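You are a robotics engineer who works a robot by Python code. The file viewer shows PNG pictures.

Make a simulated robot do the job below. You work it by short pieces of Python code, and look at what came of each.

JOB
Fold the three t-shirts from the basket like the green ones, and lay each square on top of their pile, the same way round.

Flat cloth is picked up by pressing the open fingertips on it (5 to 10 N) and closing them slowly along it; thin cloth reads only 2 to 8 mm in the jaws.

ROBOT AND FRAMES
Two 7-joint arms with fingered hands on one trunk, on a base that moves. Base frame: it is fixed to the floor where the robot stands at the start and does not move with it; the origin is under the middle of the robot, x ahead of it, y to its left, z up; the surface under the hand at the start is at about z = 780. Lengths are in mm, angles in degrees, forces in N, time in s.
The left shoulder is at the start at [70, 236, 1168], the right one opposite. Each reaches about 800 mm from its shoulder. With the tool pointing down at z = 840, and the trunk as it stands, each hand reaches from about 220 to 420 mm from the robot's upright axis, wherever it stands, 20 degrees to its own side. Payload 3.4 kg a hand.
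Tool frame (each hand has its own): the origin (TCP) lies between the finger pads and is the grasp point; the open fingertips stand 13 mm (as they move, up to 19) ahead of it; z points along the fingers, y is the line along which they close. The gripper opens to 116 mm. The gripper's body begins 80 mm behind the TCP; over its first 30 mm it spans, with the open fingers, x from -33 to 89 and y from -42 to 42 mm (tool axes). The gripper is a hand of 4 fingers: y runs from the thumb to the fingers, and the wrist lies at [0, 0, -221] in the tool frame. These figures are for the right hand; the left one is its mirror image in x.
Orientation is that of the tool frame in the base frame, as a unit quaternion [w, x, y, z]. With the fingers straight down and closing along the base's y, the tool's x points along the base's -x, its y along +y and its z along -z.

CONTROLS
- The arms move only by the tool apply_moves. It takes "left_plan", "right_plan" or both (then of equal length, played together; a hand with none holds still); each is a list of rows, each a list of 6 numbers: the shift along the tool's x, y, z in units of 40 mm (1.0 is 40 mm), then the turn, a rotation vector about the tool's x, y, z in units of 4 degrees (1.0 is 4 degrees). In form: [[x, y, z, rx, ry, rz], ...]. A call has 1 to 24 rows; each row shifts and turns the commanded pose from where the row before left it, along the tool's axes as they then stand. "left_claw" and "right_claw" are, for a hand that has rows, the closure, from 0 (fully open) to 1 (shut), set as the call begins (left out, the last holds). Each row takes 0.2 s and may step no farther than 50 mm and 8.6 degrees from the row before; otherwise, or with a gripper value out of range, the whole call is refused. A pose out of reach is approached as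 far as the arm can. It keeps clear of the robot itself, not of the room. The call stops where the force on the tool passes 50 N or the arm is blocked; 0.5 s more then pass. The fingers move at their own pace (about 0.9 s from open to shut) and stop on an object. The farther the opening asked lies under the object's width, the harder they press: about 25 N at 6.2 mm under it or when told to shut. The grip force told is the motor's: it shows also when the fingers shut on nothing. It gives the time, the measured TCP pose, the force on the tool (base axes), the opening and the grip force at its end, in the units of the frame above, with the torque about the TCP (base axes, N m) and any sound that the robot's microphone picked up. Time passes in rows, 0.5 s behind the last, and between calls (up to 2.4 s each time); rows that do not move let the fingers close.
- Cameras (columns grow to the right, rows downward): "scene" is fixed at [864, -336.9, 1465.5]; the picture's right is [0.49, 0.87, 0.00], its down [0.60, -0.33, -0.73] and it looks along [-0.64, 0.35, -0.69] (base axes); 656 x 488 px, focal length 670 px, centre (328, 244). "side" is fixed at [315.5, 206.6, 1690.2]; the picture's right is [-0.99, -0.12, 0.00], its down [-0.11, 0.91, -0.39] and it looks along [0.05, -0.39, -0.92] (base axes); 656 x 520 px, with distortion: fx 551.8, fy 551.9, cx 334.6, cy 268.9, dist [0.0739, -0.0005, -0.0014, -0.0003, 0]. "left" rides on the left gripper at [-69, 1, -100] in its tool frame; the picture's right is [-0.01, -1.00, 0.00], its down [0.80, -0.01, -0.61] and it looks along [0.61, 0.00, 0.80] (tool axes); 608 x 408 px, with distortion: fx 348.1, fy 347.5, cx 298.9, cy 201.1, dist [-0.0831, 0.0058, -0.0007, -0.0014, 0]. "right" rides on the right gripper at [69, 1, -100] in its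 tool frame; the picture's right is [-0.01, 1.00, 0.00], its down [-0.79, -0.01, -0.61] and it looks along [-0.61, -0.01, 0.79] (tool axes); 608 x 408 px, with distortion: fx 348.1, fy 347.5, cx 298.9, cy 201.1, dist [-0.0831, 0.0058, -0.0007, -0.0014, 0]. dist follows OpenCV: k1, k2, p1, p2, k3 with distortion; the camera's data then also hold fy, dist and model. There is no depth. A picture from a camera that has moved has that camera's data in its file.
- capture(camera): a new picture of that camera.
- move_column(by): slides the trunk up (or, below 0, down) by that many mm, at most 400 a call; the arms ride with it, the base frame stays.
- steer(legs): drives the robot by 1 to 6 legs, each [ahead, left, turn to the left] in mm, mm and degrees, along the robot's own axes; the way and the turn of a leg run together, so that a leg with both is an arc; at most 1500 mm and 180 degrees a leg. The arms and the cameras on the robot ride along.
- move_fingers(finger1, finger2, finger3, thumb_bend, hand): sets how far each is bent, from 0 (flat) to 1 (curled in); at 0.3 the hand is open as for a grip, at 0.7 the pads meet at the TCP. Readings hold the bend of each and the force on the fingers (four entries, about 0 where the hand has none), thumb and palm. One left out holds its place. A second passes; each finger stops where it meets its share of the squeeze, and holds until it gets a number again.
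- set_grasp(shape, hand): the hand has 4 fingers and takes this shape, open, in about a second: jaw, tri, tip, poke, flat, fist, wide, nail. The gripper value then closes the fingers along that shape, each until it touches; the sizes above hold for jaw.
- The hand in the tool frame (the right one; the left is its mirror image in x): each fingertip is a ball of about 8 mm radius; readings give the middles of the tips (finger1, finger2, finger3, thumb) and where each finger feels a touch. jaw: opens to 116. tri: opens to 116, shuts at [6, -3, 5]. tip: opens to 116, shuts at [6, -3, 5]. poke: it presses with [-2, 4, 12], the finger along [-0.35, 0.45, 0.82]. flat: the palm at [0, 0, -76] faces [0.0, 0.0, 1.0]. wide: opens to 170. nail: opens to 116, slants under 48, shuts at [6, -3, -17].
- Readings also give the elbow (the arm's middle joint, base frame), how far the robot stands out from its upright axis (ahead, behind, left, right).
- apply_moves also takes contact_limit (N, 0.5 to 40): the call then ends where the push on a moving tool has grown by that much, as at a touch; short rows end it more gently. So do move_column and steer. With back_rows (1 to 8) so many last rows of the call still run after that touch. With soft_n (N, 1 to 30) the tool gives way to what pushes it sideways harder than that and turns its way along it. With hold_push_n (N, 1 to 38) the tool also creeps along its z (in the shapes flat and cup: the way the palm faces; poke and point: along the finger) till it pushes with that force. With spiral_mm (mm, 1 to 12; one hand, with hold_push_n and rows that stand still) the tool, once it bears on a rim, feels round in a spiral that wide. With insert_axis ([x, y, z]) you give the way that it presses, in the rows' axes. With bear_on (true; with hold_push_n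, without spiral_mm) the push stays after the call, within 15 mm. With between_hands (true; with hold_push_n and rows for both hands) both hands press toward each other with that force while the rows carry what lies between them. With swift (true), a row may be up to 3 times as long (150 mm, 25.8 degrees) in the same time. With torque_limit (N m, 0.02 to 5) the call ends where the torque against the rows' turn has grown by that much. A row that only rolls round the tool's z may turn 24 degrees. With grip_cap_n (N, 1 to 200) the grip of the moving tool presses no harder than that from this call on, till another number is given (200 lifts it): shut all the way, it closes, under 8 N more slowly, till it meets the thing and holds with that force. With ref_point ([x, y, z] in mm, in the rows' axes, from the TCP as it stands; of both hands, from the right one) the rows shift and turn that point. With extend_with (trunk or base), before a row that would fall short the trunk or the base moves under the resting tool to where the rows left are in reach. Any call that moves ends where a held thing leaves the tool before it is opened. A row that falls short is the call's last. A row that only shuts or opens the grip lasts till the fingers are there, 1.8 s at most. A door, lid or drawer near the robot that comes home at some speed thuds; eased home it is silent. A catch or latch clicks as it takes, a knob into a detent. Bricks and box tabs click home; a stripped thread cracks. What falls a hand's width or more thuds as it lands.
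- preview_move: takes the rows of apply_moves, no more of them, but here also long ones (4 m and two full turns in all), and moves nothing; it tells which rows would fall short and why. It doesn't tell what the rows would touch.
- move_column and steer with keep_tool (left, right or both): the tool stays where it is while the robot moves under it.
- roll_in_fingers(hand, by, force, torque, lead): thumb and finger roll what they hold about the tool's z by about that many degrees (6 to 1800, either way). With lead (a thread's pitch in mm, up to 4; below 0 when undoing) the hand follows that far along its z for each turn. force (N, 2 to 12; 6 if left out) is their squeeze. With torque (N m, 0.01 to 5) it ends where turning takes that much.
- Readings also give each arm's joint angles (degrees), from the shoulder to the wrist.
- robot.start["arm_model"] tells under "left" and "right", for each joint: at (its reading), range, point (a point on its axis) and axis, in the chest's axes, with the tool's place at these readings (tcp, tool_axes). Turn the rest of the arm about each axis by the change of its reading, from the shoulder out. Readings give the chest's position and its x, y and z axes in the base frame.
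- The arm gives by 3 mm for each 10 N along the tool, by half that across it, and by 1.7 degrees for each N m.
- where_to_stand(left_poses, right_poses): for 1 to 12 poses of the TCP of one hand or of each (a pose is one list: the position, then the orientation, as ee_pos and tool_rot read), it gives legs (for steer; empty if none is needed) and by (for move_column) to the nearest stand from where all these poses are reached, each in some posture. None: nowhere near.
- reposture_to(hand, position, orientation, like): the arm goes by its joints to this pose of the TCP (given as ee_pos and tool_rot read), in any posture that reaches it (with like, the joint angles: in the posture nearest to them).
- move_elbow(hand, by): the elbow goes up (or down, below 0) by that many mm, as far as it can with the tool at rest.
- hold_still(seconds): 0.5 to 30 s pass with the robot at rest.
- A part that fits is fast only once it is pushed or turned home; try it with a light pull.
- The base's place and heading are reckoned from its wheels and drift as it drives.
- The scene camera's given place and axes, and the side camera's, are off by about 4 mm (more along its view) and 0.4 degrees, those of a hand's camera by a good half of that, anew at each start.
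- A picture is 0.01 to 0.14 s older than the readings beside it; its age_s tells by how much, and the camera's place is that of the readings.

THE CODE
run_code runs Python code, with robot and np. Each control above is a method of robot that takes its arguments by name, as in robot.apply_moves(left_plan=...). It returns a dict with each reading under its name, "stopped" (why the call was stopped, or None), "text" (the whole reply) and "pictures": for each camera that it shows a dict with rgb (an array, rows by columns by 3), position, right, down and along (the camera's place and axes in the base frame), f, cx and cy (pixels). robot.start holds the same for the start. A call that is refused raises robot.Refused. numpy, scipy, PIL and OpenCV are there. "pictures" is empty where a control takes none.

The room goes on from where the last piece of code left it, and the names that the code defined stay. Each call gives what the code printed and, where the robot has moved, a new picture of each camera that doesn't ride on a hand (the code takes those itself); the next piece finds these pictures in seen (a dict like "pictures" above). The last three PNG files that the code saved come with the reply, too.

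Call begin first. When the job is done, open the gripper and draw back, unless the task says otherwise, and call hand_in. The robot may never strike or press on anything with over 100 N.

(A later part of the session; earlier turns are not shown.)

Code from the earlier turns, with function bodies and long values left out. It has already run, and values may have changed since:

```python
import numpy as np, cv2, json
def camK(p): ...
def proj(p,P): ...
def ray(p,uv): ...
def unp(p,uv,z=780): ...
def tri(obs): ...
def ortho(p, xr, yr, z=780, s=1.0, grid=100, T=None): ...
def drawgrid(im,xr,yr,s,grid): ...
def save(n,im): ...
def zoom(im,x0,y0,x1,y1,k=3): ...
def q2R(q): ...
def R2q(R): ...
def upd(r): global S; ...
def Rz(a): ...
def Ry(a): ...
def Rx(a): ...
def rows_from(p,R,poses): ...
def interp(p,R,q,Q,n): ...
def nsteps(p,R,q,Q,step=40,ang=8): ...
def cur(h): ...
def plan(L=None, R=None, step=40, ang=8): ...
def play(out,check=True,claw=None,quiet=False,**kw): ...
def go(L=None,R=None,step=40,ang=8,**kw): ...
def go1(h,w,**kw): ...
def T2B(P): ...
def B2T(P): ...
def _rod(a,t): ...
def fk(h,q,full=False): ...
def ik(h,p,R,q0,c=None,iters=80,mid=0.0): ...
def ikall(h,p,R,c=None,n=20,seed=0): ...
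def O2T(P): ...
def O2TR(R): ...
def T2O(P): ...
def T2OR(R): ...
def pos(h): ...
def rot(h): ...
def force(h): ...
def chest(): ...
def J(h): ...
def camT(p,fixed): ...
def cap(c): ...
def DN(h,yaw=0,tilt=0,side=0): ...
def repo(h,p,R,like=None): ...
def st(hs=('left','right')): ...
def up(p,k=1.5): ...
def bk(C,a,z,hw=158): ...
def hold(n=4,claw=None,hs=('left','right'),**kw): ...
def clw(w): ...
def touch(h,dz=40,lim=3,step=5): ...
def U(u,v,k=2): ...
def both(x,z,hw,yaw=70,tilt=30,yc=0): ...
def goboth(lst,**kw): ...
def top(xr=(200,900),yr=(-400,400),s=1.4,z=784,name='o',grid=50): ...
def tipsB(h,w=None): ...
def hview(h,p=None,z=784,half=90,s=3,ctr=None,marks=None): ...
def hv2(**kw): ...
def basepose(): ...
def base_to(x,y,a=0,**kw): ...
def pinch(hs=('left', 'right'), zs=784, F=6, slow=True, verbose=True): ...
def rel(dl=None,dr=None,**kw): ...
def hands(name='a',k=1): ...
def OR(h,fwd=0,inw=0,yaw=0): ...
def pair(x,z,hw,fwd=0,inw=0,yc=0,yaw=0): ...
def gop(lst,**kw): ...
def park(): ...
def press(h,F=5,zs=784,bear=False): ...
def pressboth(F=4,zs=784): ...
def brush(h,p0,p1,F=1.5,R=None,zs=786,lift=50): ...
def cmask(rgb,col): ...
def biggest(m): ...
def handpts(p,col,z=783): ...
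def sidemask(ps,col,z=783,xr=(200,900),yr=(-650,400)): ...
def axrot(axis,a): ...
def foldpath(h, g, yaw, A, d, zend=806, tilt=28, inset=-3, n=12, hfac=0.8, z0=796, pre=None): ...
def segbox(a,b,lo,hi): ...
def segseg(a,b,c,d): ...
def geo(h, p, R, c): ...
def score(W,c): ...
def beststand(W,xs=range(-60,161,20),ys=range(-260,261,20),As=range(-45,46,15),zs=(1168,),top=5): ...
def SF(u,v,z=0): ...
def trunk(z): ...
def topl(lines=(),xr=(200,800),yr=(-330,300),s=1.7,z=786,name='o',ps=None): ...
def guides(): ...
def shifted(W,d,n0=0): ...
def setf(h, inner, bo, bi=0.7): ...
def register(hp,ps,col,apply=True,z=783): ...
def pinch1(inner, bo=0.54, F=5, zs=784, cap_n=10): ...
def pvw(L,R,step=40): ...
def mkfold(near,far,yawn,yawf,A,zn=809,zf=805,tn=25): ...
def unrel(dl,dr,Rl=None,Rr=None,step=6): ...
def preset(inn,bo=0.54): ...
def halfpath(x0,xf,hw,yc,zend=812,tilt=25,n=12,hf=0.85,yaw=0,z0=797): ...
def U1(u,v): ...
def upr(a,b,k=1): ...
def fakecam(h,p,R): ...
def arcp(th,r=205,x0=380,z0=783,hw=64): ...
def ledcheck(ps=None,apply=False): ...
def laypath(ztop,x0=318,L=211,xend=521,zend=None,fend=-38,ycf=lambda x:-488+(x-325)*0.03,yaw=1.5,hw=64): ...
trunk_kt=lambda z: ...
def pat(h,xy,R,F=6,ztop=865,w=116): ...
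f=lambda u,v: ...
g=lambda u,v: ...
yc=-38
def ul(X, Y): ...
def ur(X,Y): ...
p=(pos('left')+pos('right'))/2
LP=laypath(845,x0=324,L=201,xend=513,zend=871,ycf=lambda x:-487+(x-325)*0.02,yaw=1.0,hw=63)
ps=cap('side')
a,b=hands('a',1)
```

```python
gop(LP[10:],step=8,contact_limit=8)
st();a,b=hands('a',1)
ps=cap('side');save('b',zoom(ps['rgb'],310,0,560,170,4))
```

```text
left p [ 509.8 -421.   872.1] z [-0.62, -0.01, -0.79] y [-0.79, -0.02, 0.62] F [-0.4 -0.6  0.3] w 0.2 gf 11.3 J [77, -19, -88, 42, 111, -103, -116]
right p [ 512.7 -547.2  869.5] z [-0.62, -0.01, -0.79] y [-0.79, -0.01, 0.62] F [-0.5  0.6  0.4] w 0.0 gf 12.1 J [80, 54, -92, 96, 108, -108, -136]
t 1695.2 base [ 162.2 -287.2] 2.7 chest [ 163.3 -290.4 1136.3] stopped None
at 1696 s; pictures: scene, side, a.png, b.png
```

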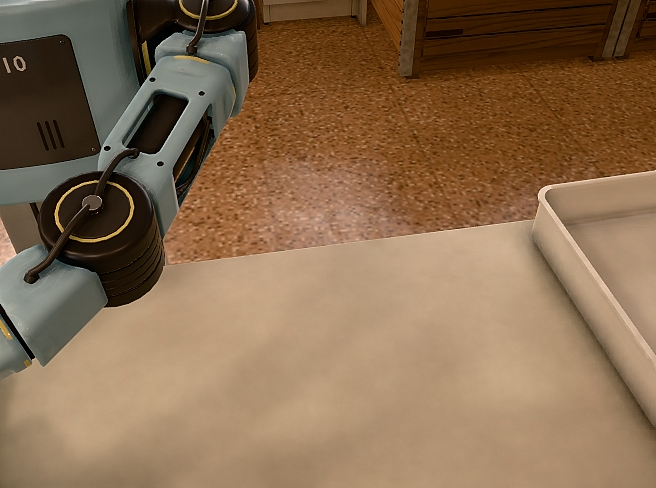

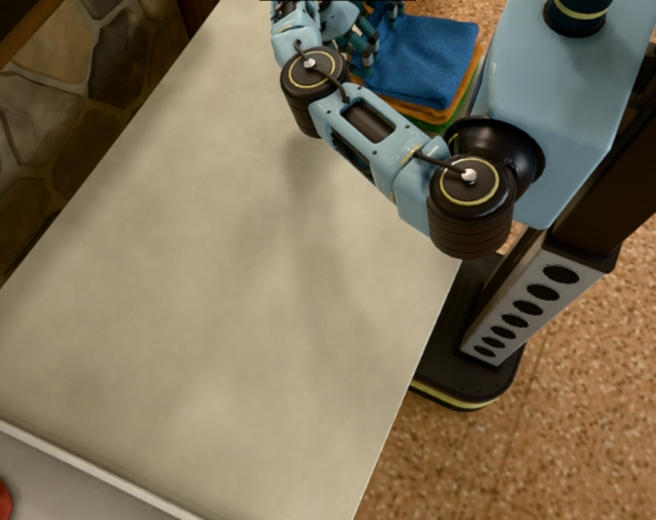

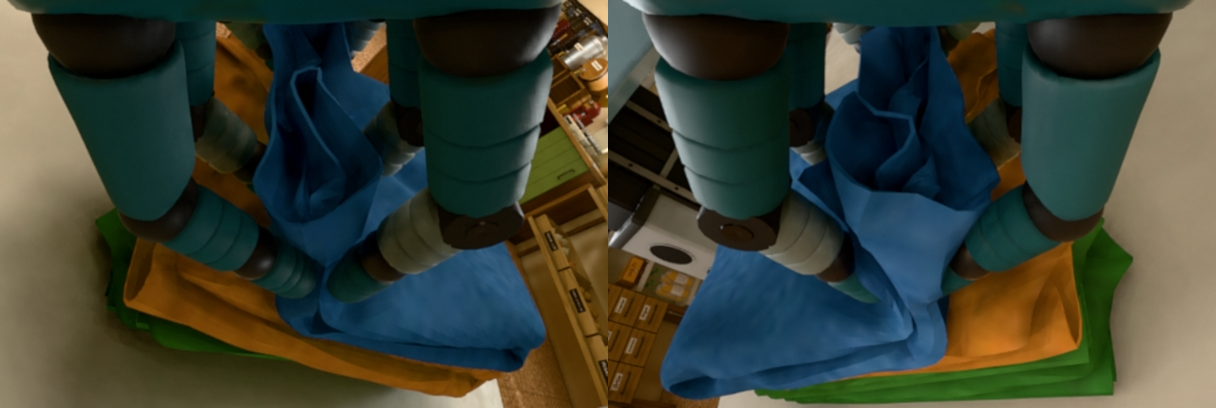

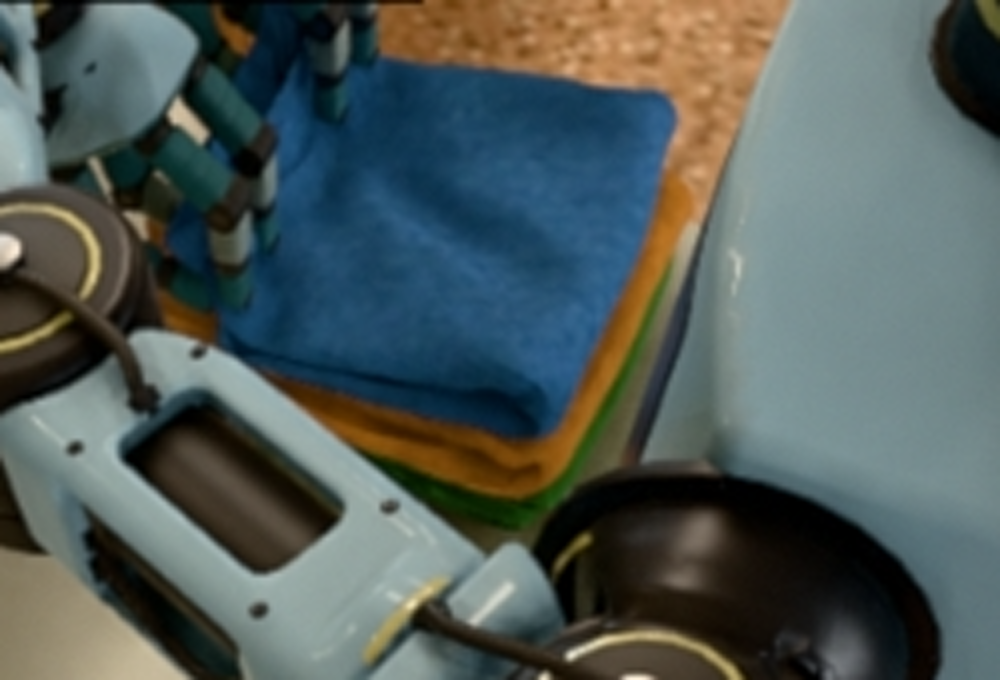

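```python
for h in ('left','right'): setf(h,'t',0.56)
Lp,Rp=pair(560,874,63,-26,0,-483,1.0)
unrel(Lp[0]-pos('left'),Rp[0]-pos('right'),Lp[1],Rp[1],step=6)
st();a,b=hands('a',1)
```

```text
left p [ 559.9 -420.7  873.5] z [-0.44, -0.01, -0.9] y [-0.9, -0.01, 0.44] F [ 0.2 -0.3  0.1] w 20.6 gf 0.1 J [81, -21, -89, 38, 104, -99, -120]
right p [ 560.8 -547.1  875.2] z [-0.44, -0.01, -0.9] y [-0.9, -0.01, 0.44] F [-0.1  0.5  0. ] w 21.1 gf 0.0 J [82, 53, -90, 96, 102, -104, -137]
t 1703.5 base [ 162.2 -287.2] 2.7 chest [ 163.4 -290.6 1136.3] stopped None
at 1704 s; pictures: scene, side, a.png
```

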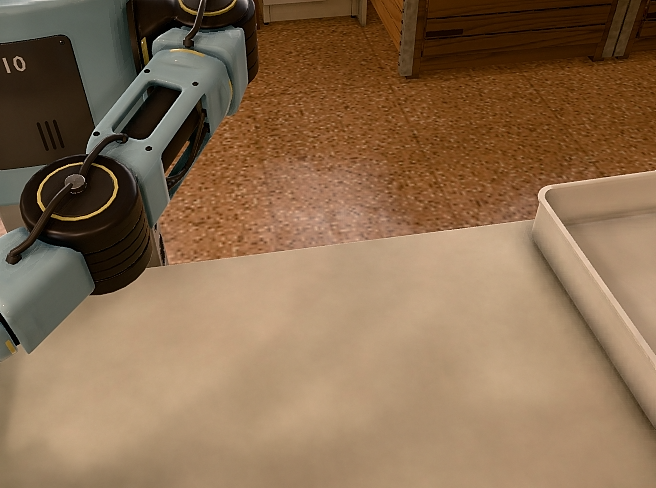

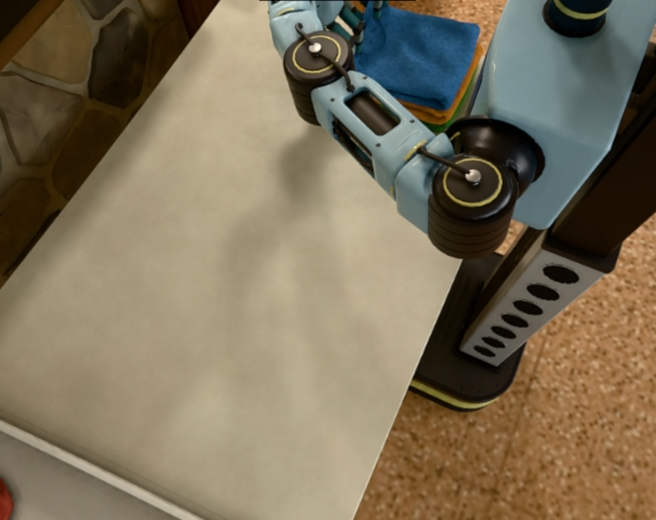

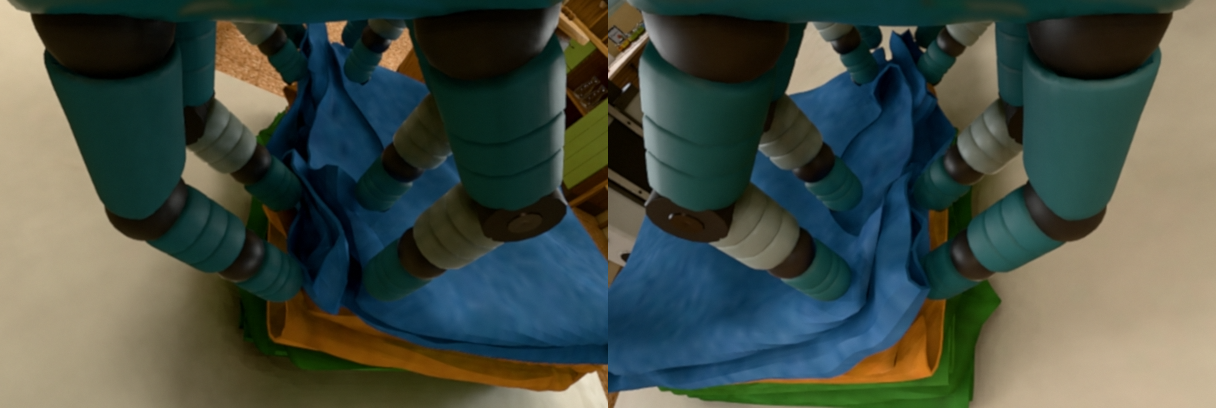

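```python
Lp,Rp=pair(597,879,63,-15,0,-483,1.0)
unrel(Lp[0]-pos('left'),Rp[0]-pos('right'),Lp[1],Rp[1],step=6)
hands('a',1)
gop([(600,940,66,-8,0,-483,1)],step=15,quiet=True)
go(L=([520,-330,980],OR('left')),R=([470,-560,990],OR('right')),claw=0)
a,b=cap('left'),cap('right')
save('b',np.vstack([up(a,1.6),up(b,1.6)]))
```

```text
stopped in row 4 (left hand): the held thing left the tool; the commanded pose is now the measured one
at 1710 s; pictures: scene, side, a.png, b.png
```

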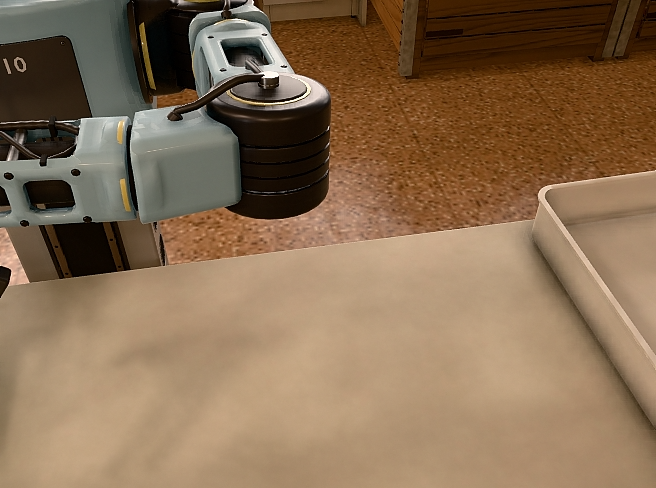

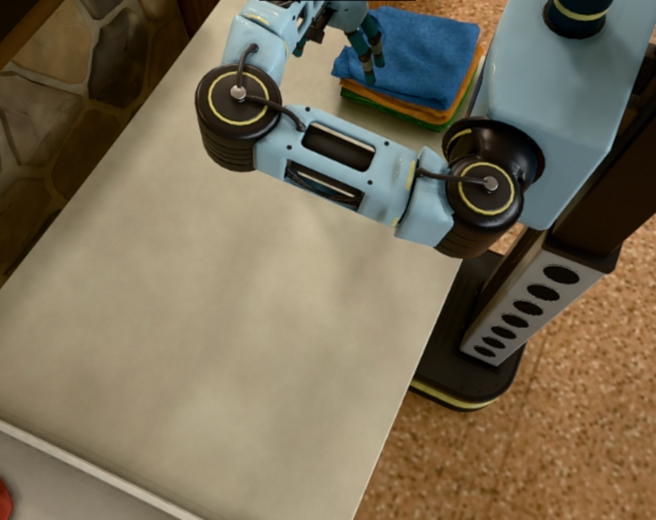

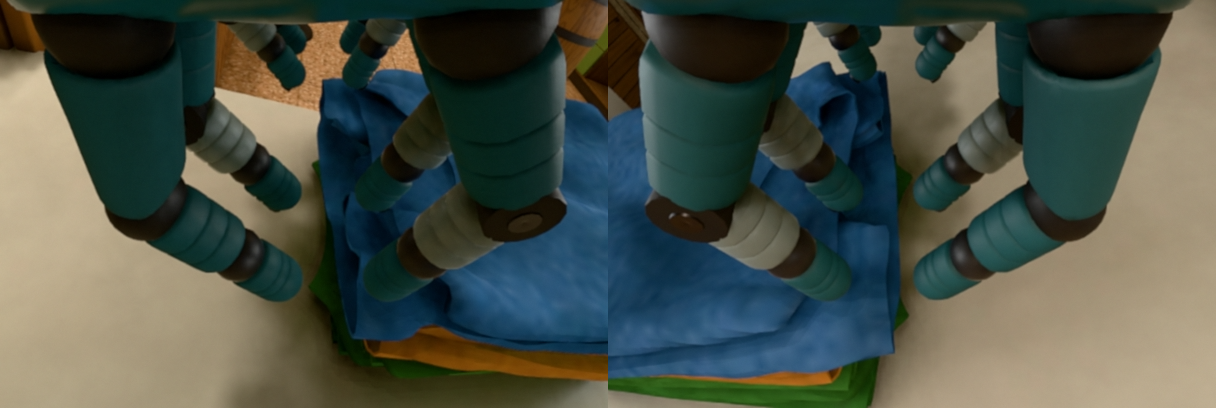

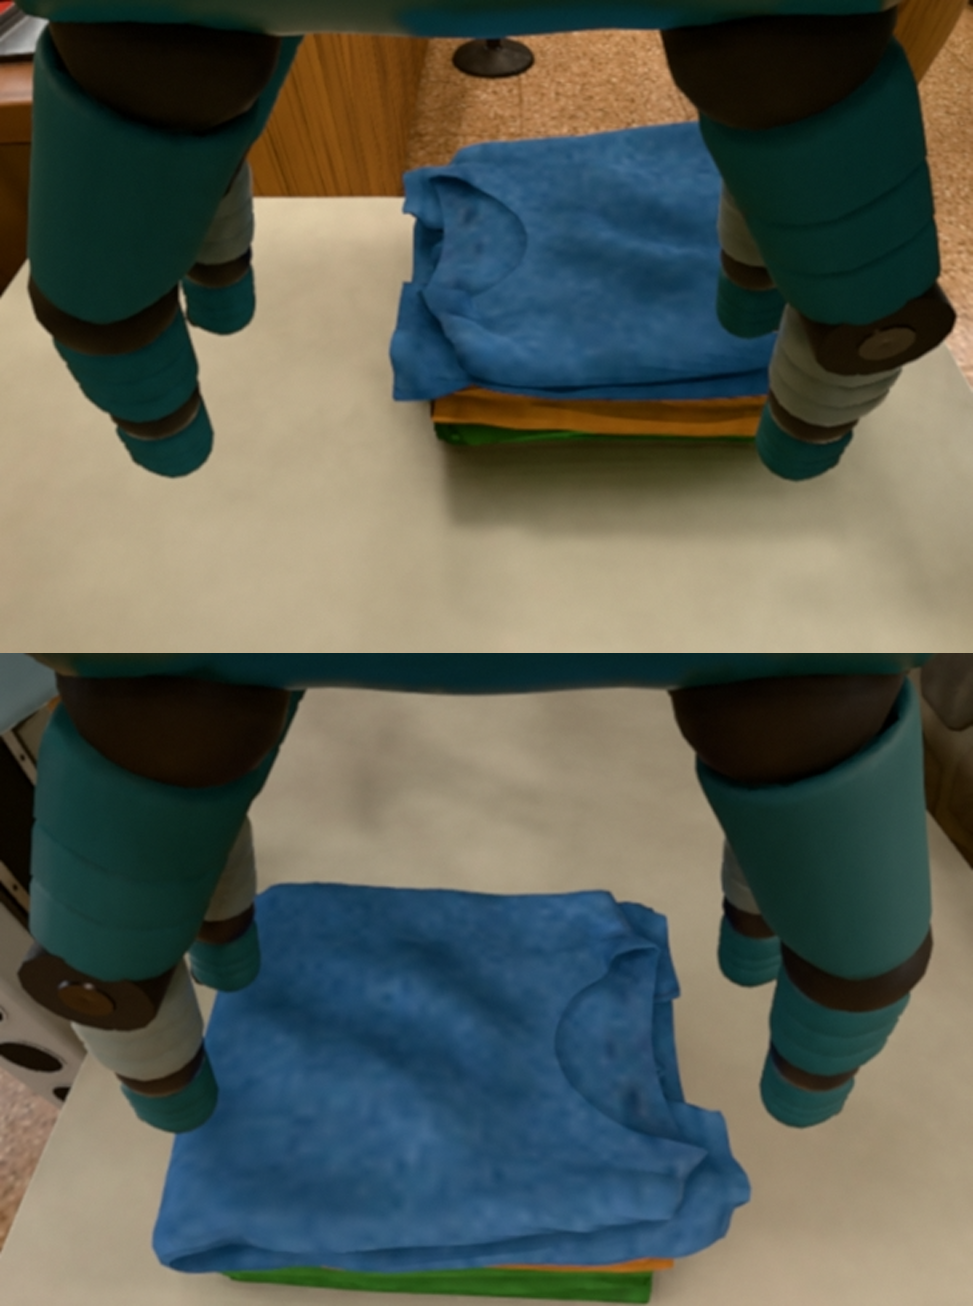

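```python
go(L=([470,-400,1040],OR('left',10)),R=([450,-540,1040],OR('right',10)),claw=0)
a,b=cap('left'),cap('right')
go(L=([480,-150,1040],DN('left',-30)))
base_to(0,-250,0);trunk(1160)
go(L=([340,180,1060],DN('left',-30,0)),R=([250,-640,1060],DN('right',30,0)))
ps=cap('side')
save('h',np.hstack([ortho(q,(280,620),(-630,-350),z=868,s=1.6,grid=50) for q in (a,b,ps)]))
save('b',zoom(ps['rgb'],310,0,520,150,5))
```

```text
PREVIEW: ['right hand would fall short: row 2, 3 (row 2: joint 4 at its end (1 is at the shoulder); short by 7.0 mm and 1.0 degrees; the last pose is in reach with the trunk moved by -50.0 mm; with extend_with the robot looks for a place from which the rows are in reach)']
Traceback (most recent call last):
  File "code179", line 1, in <module>
    go(L=([470,-400,1040],OR('left',10)),R=([450,-540,1040],OR('right',10)),claw=0)
    ~~^^^^^^^^^^^^^^^^^^^^^^^^^^^^^^^^^^^^^^^^^^^^^^^^^^^^^^^^^^^^^^^^^^^^^^^^^^^^^
RuntimeError: would fall short
at 1710 s; pictures: scene, side
```

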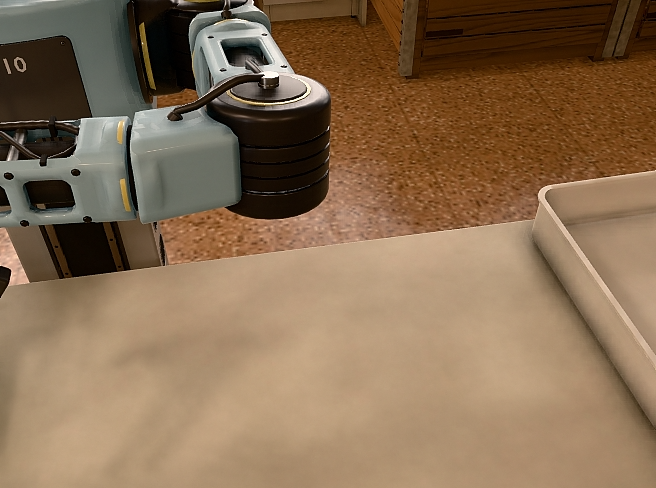

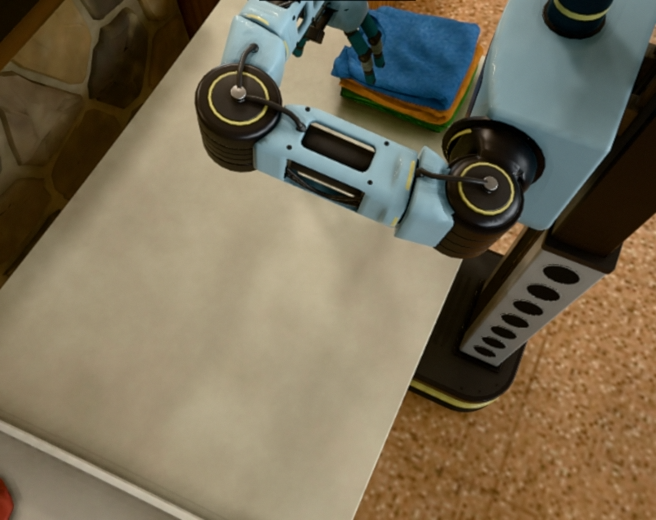

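```python
b0=b
trunk(1165)
base_to(60,-285,0)
go(L=([470,-410,1040],OR('left',0)),R=([460,-550,1040],OR('right',0)),claw=0)
a,b=cap('left'),cap('right')
go(L=([420,100,1060],DN('left',-30)),R=([400,-660,1060],DN('right',30,0)))
base_to(-60,-250,0)
ps=cap('side')
save('h',np.hstack([ortho(q,(280,620),(-630,-350),z=868,s=1.6,grid=50) for q in (a,b,ps)]))
save('b',zoom(ps['rgb'],310,0,520,150,5))
```

```text
at 1719 s; pictures: scene, side, h.png, b.png
```

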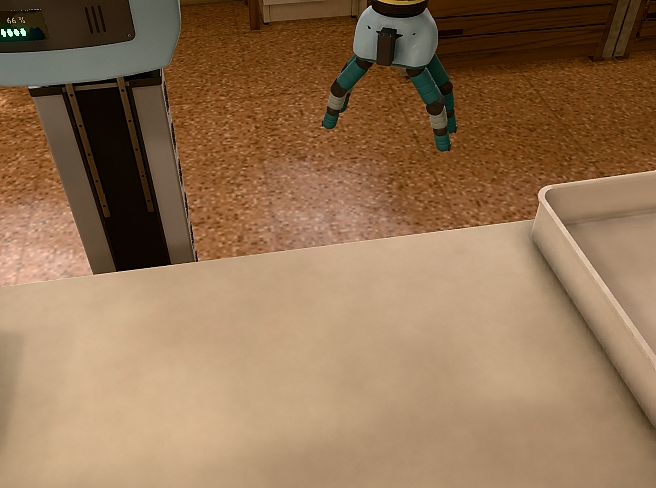

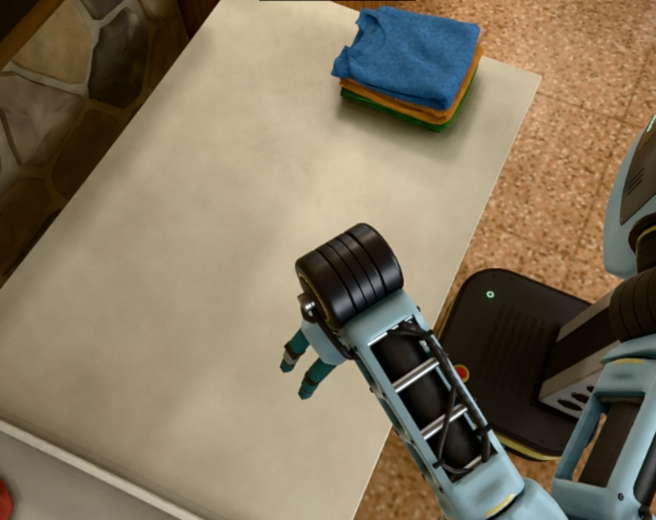

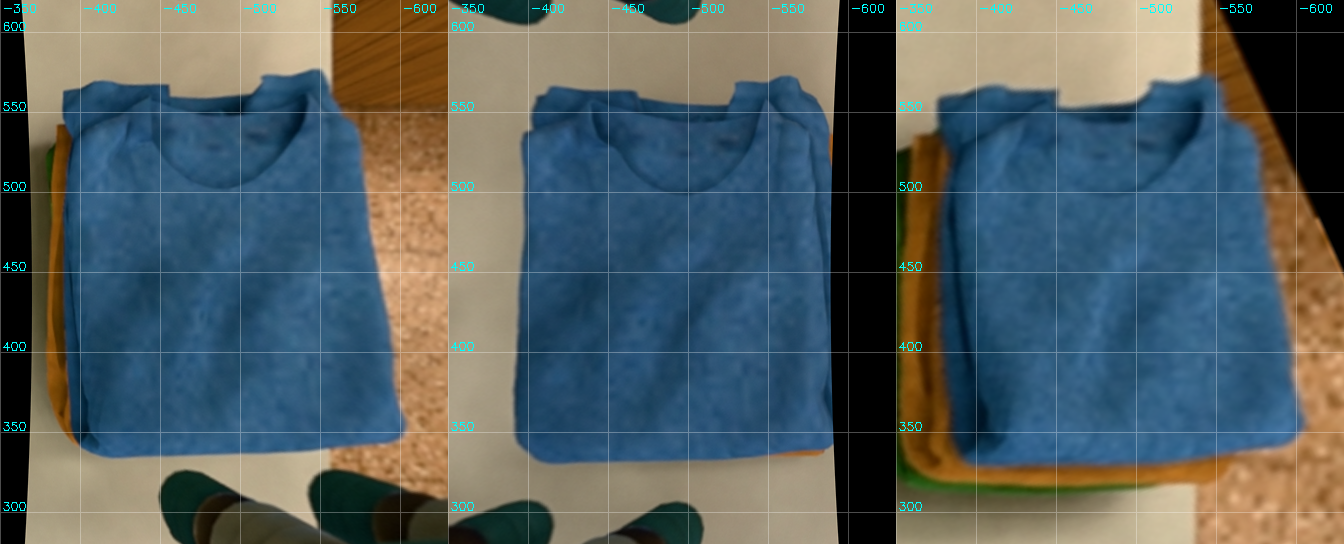

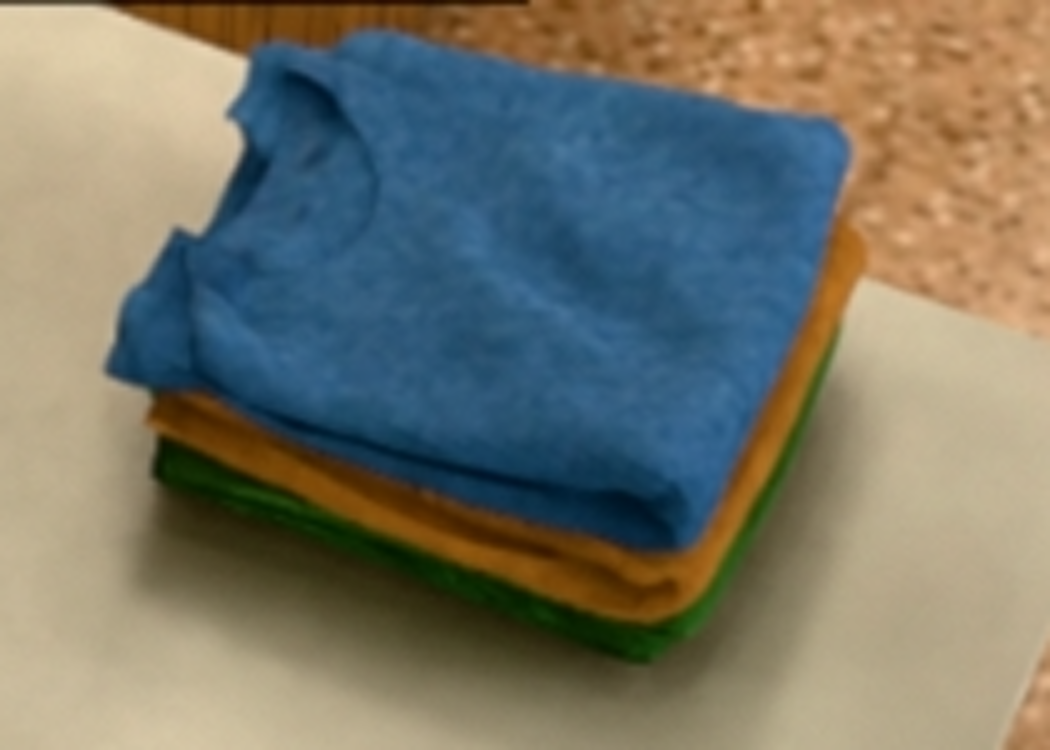

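```python
base_to(40,-280,0)
go(R=([380,-500,980],DN('right',0)))
for x in (365,435,505):
    print(pat('right',(x,-490),DN('right',0),F=6,ztop=885))
go(R=([440,-560,1000],OR('right')))
b=cap('right');save('a',up(b,1.6))
```

```text
(855.4, 0.5)
(851.4, 1.3)
(850.4, 0.0)
at 1756 s; pictures: scene, side, a.png
```

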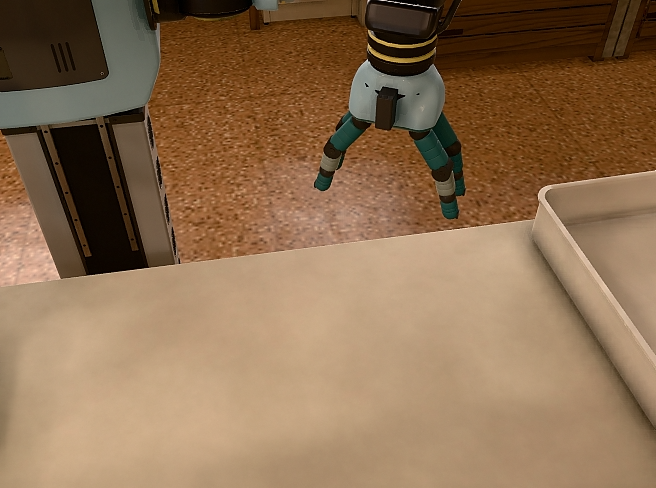

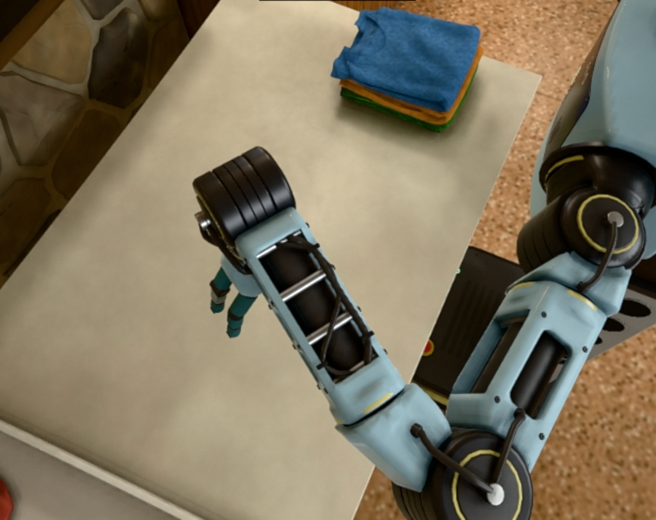

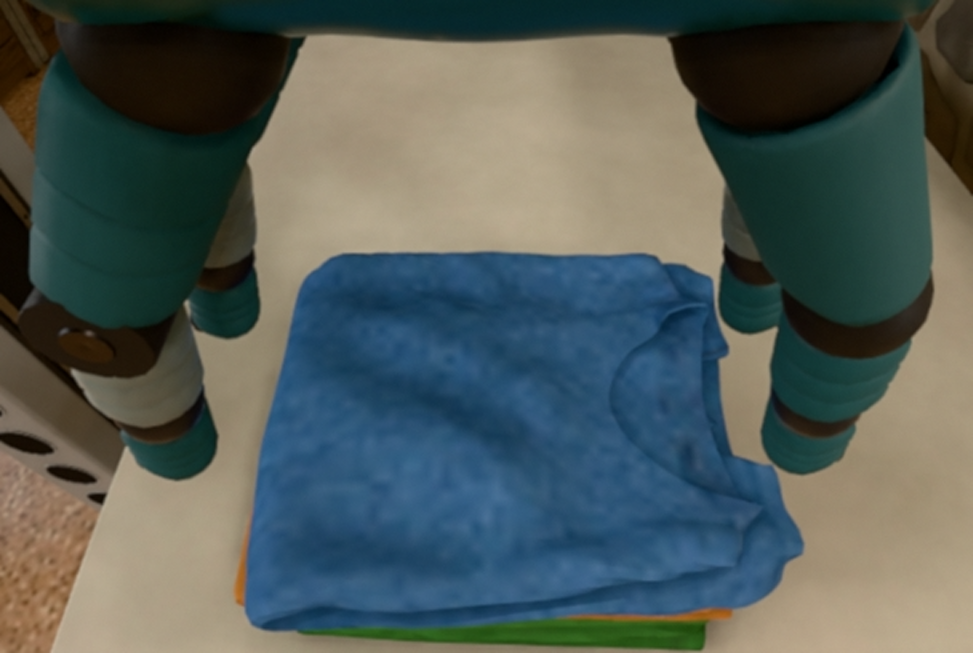

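```python
go(R=([400,-560,1060],DN('right',30)),L=([400,20,1060],DN('left',-10)))
base_to(-60,100,0)
ledcheck(apply=True)
base_to(140,282,0)
go(L=([640,560,1010],DN('left',0,0)),claw=0)
a=cap('left')
go(L=([720,500,1000],OR('left',10,-30)))
b=cap('left');st()
save('a',np.vstack([up(a,1.7),up(b,1.7)]))
save('h',np.hstack([ortho(q,(560,880),(400,720),z=820,s=2,grid=50) for q in (a,b)]))
```

```text
LED offset [ 1.5 -0.9 -0. ] 47
left p [ 725.4  501.8 1001.1] z [0.15, 0.49, -0.86] y [-0.98, -0.0, -0.18] F [-1.   0.7 -0.6] w 115.8 gf 0.1 J [98, 25, -97, 75, 71, -104, -130]
right p [ 492.8    1.4 1059.8] z [0.0, -0.0, -1.0] y [-0.5, 0.87, -0.0] F [-0.7  0.4  0.1] w 115.7 gf 0.1 J [89, 76, -65, 128, 104, -109, -66]
t 1768.6 base [142.6 284.9] 2.7 chest [ 142.9  282.7 1168.3] stopped None
at 1769 s; pictures: scene, side, a.png, h.png
```

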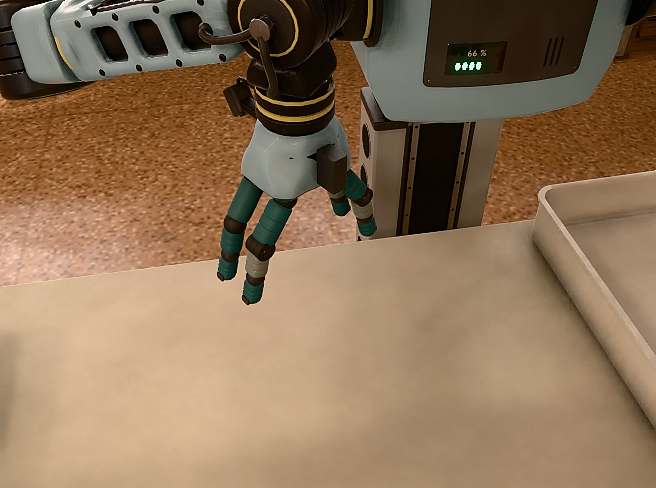

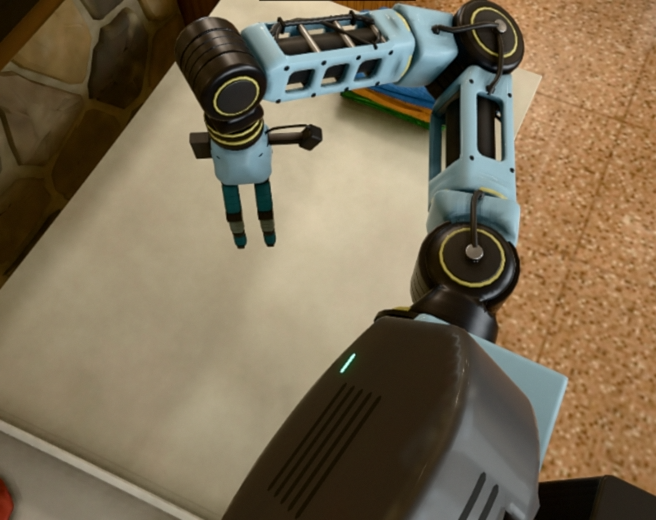

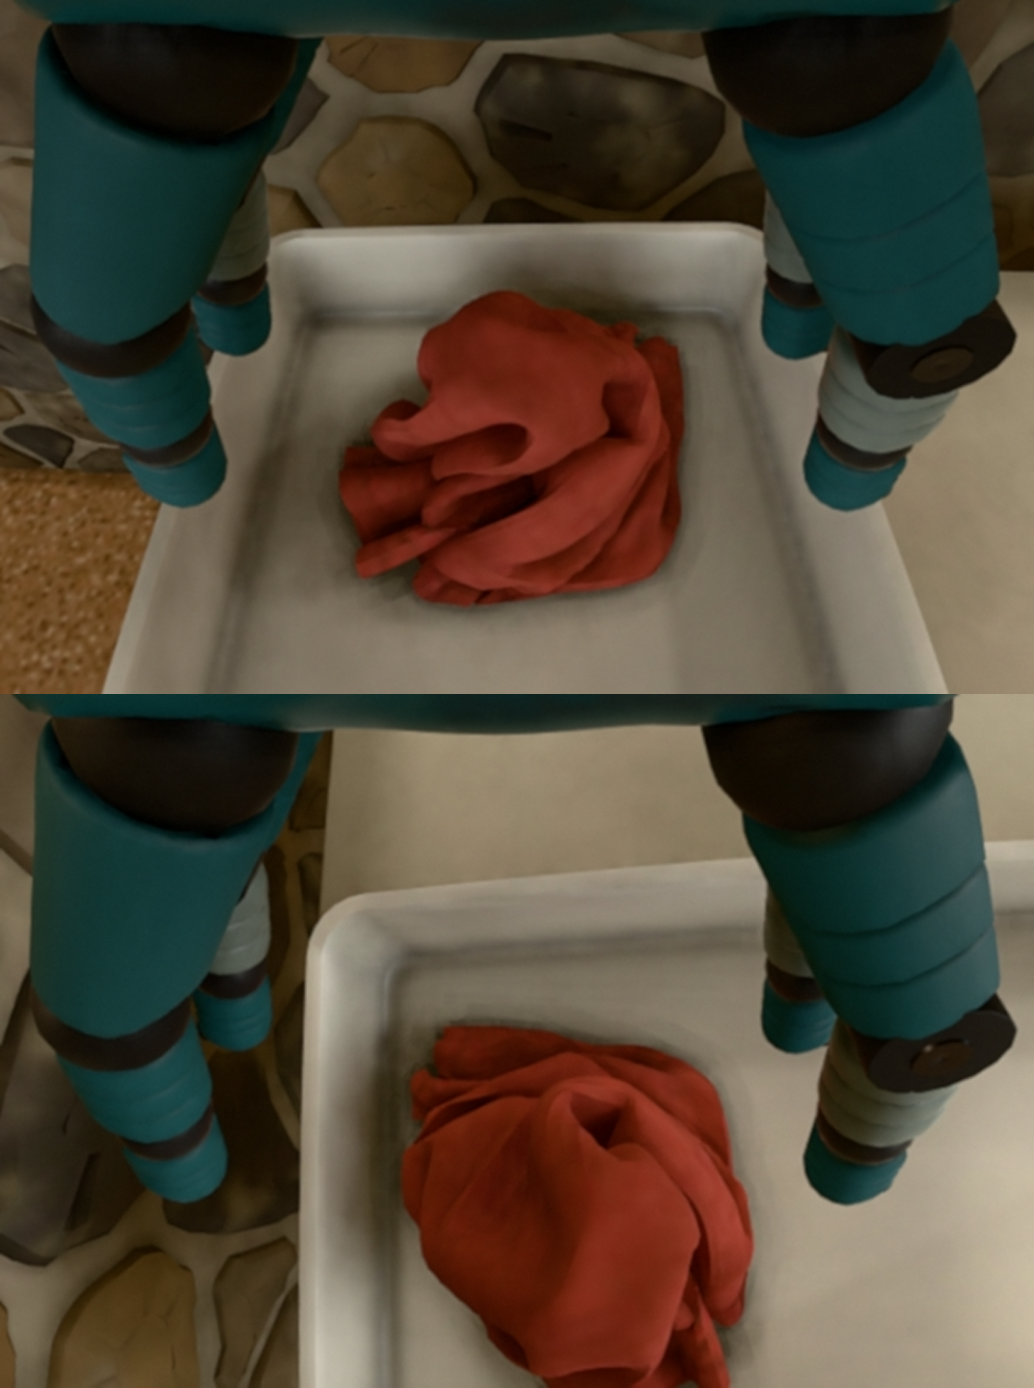

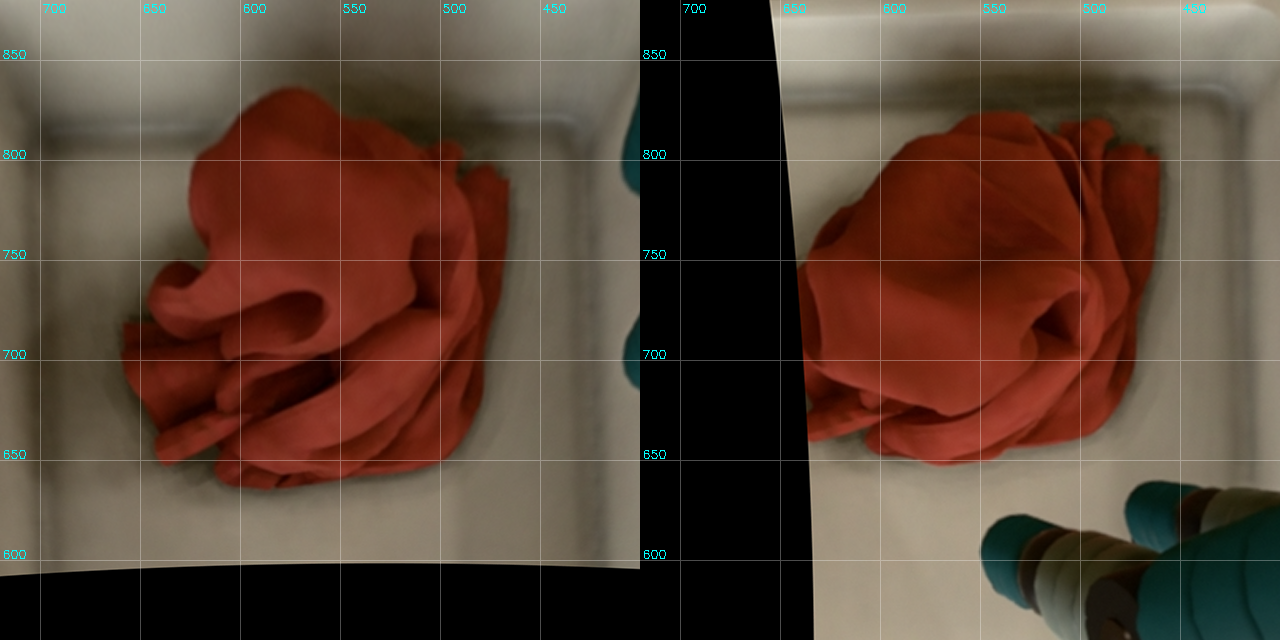

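```python
go(L=([705,660,940],OR('left',10,0)))
c=cap('left')
go(L=([650,660,930],DN('left',-40,0)))
d=cap('left');st(['left'])
save('a',np.vstack([up(c,1.8),up(d,1.8)]))
```

```text
left p [648.9 657.8 933.5] z [-0.01, -0.01, -1.0] y [-0.64, -0.77, 0.01] F [-0.3  0.4  0.4] w 115.8 gf 0.0 J [87, 64, -88, 87, 89, -89, -107]
t 1773.1 base [142.6 284.9] 2.7 chest [ 142.   284.7 1169.2] stopped None
at 1773 s; pictures: scene, side, a.png
```

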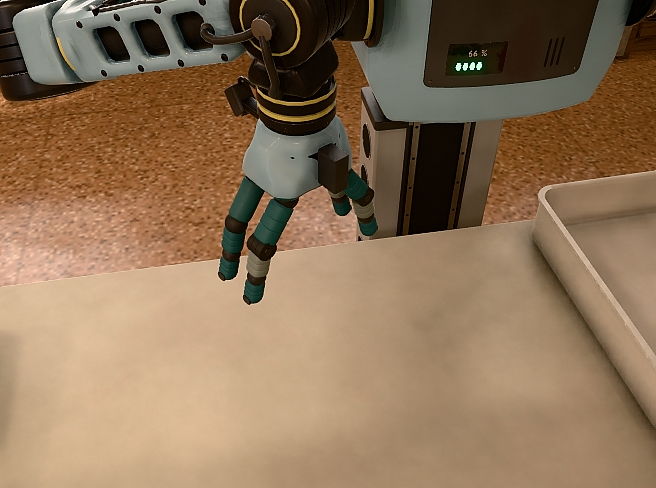

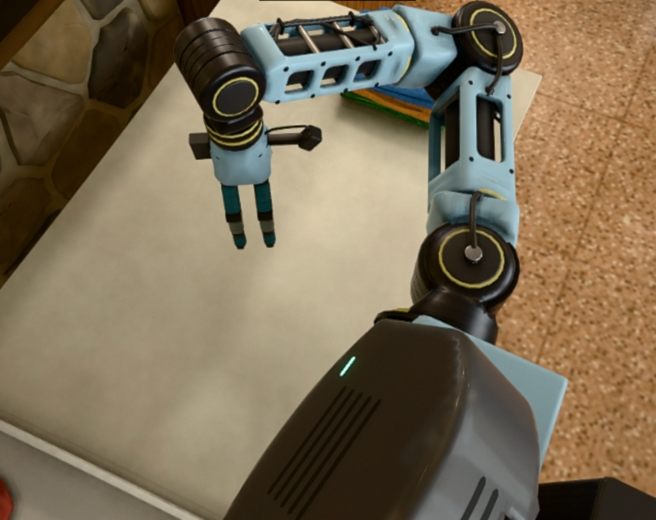

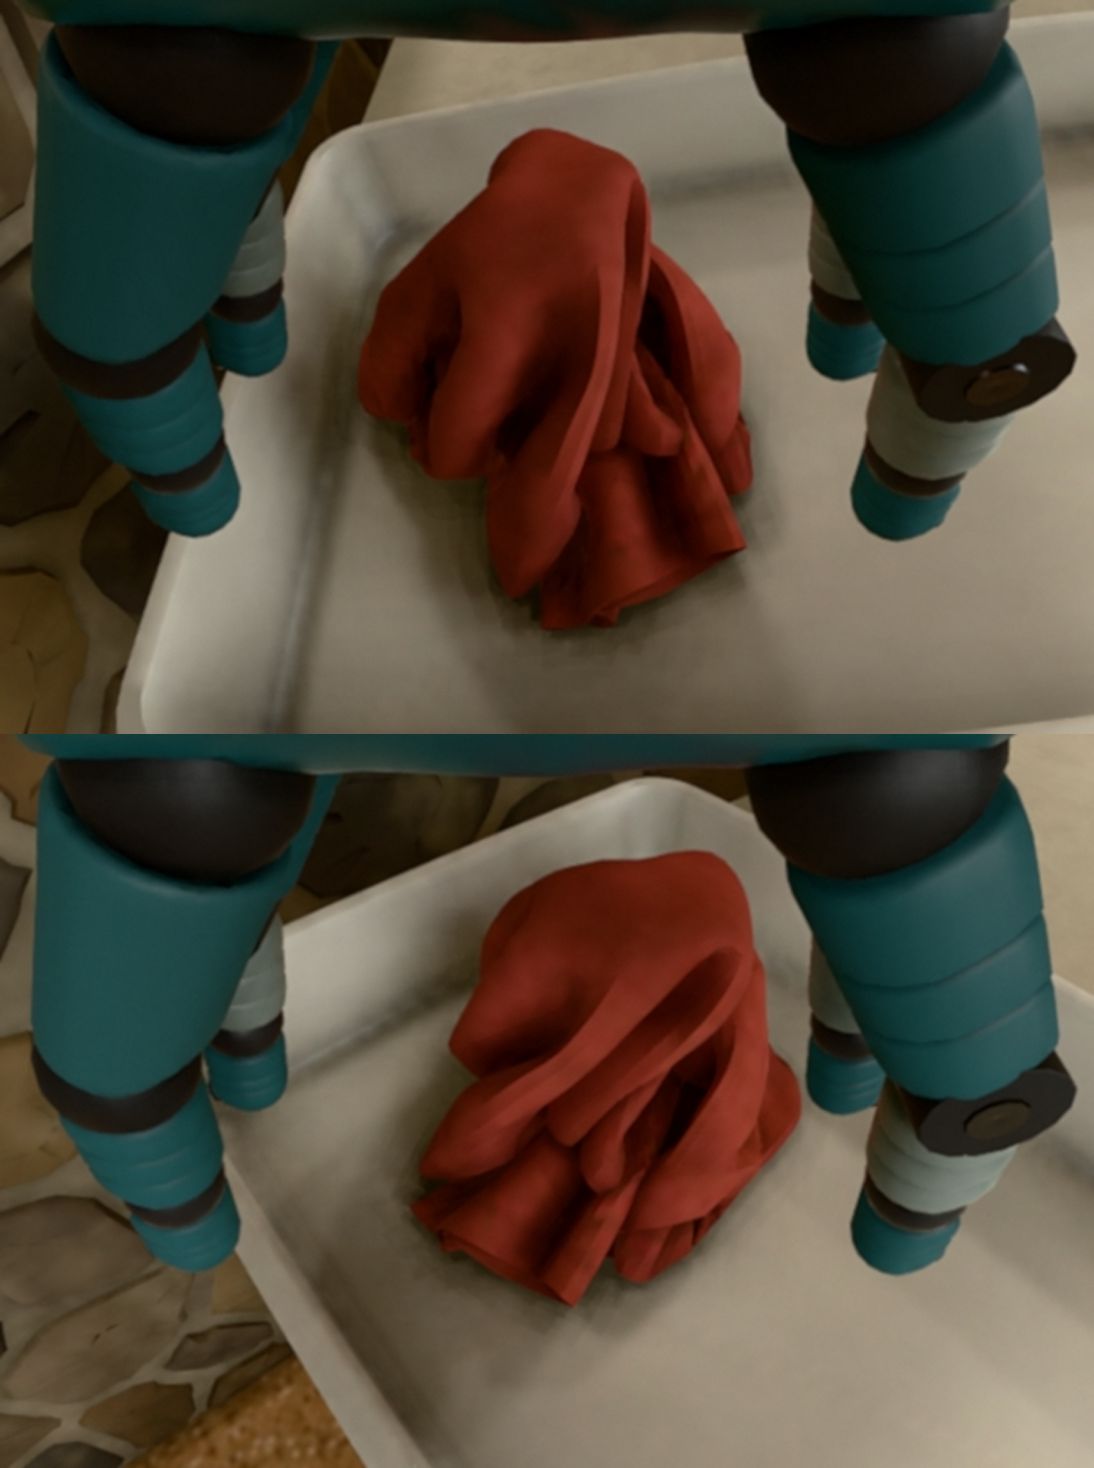

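```python
k=1.8
print(tri([(c,U(745,547,k)),(d,U(573,1304-734,k))]))
print(tri([(c,U(545,628,k)),(d,U(413,1210-734,k))]))
print(tri([(c,U(600,624,k)),(d,U(445,1248-734,k))]))
print(tri([(c,U(513,597,k)),(d,U(422,1172-734,k))]))
print(tri([(c,U(675,452,k)),(d,U(600,1190-734,k))]))
```

```text
(array([655.5, 641.1, 798.2]), [0.2, 0.2])
(array([734.6, 665.5, 787.8]), [0.3, 0.3])
(array([713.6, 663.4, 781.5]), [0.5, 0.5])
(array([747.8, 652.6, 788.8]), [0.2, 0.2])
(array([678.3, 609.1, 819.4]), [0.3, 0.3])
at 1773 s; pictures: none, as the robot has not moved
```

```python
go(L=([666,645,870],OR('left',0,0,-12)),claw=clw(44))
go(L=([666,645,803],None),step=10,contact_limit=4)
p1=cap('left')
hold(4,None,hs=['left'],hold_push_n=4)
hold(9,1.0,hs=['left'],grip_cap_n=12,hold_push_n=3);hold(3,hs=['left'])
p2=cap('left')
go(L=([655,650,880],None),step=12)
p3=cap('left');st(['left'])
save('a',np.hstack([up(p,1)[0:,100:500] for p in (p1,p2,p3)]))
```

```text
left p [652.9 650.9 876.8] z [0.0, -0.0, -1.0] y [-0.98, 0.21, -0.0] F [-0.7  0.  -0.5] w 0.0 gf 12.0 J [81, 62, -90, 85, 86, -81, -168]
t 1784.9 base [142.6 284.9] 2.7 chest [ 142.2  283.9 1170. ] stopped None
at 1785 s; pictures: scene, side, a.png
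```

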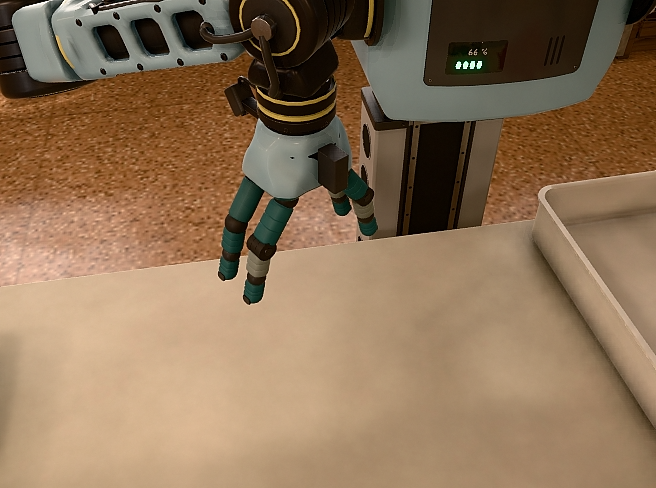

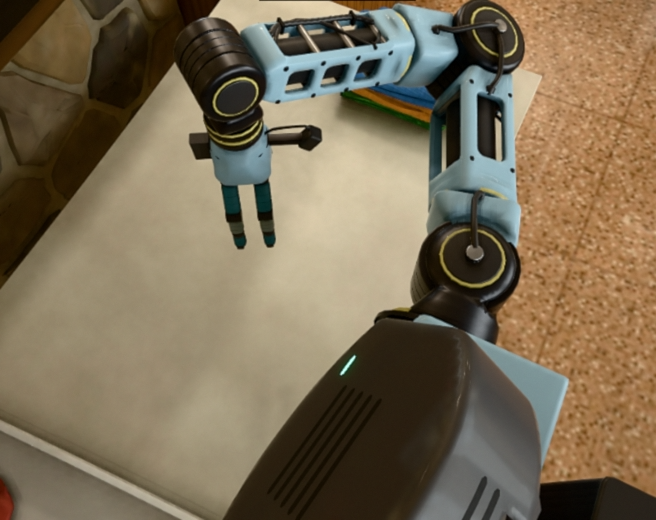

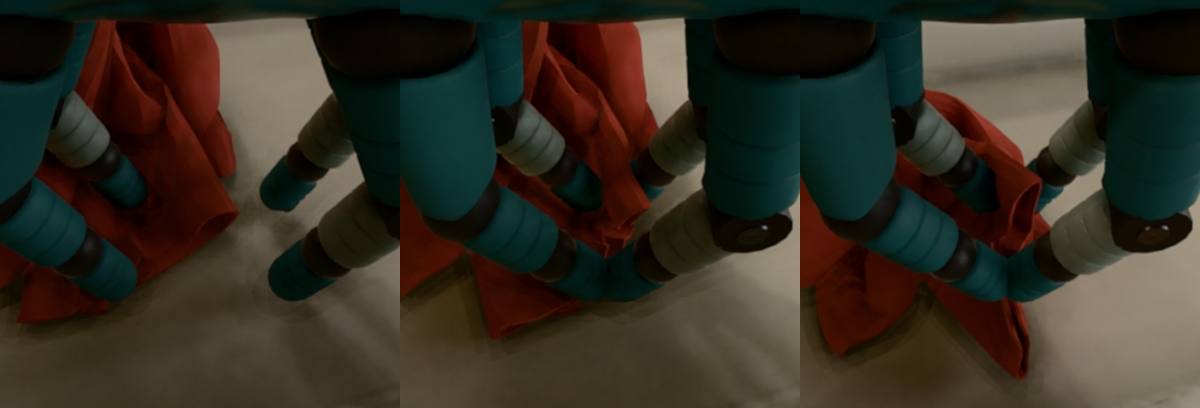

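```python
go(L=[([640,600,1000],DN('left',-60,10)),([620,560,1150],DN('left',-30,25)),([610,540,1300],DN('left',-20,50)),([600,520,1480],DN('left',-20,75))],step=25,contact_limit=12)
hold(5,hs=['left']);st()
go(R=([520,120,1100],DN('right',80,50)))
b=cap('right');save('a',up(b,2))
```

```text
left p [ 600.6  517.2 1479. ] z [0.91, -0.33, -0.26] y [-0.34, -0.94, -0.01] F [ 0.7 -0.  -0.7] w 0.0 gf 12.4 J [127, 58, -56, 99, 88, -83, -62]
right p [ 493.     1.8 1060.8] z [0.0, -0.0, -1.0] y [-0.5, 0.87, -0.01] F [-0.1  0.1 -0.3] w 115.7 gf 0.1 J [88, 76, -65, 128, 104, -109, -66]
t 1813.9 base [142.6 284.9] 2.7 chest [ 142.4  283.4 1168.6] stopped None
at 1817 s; pictures: scene, side, a.png
```

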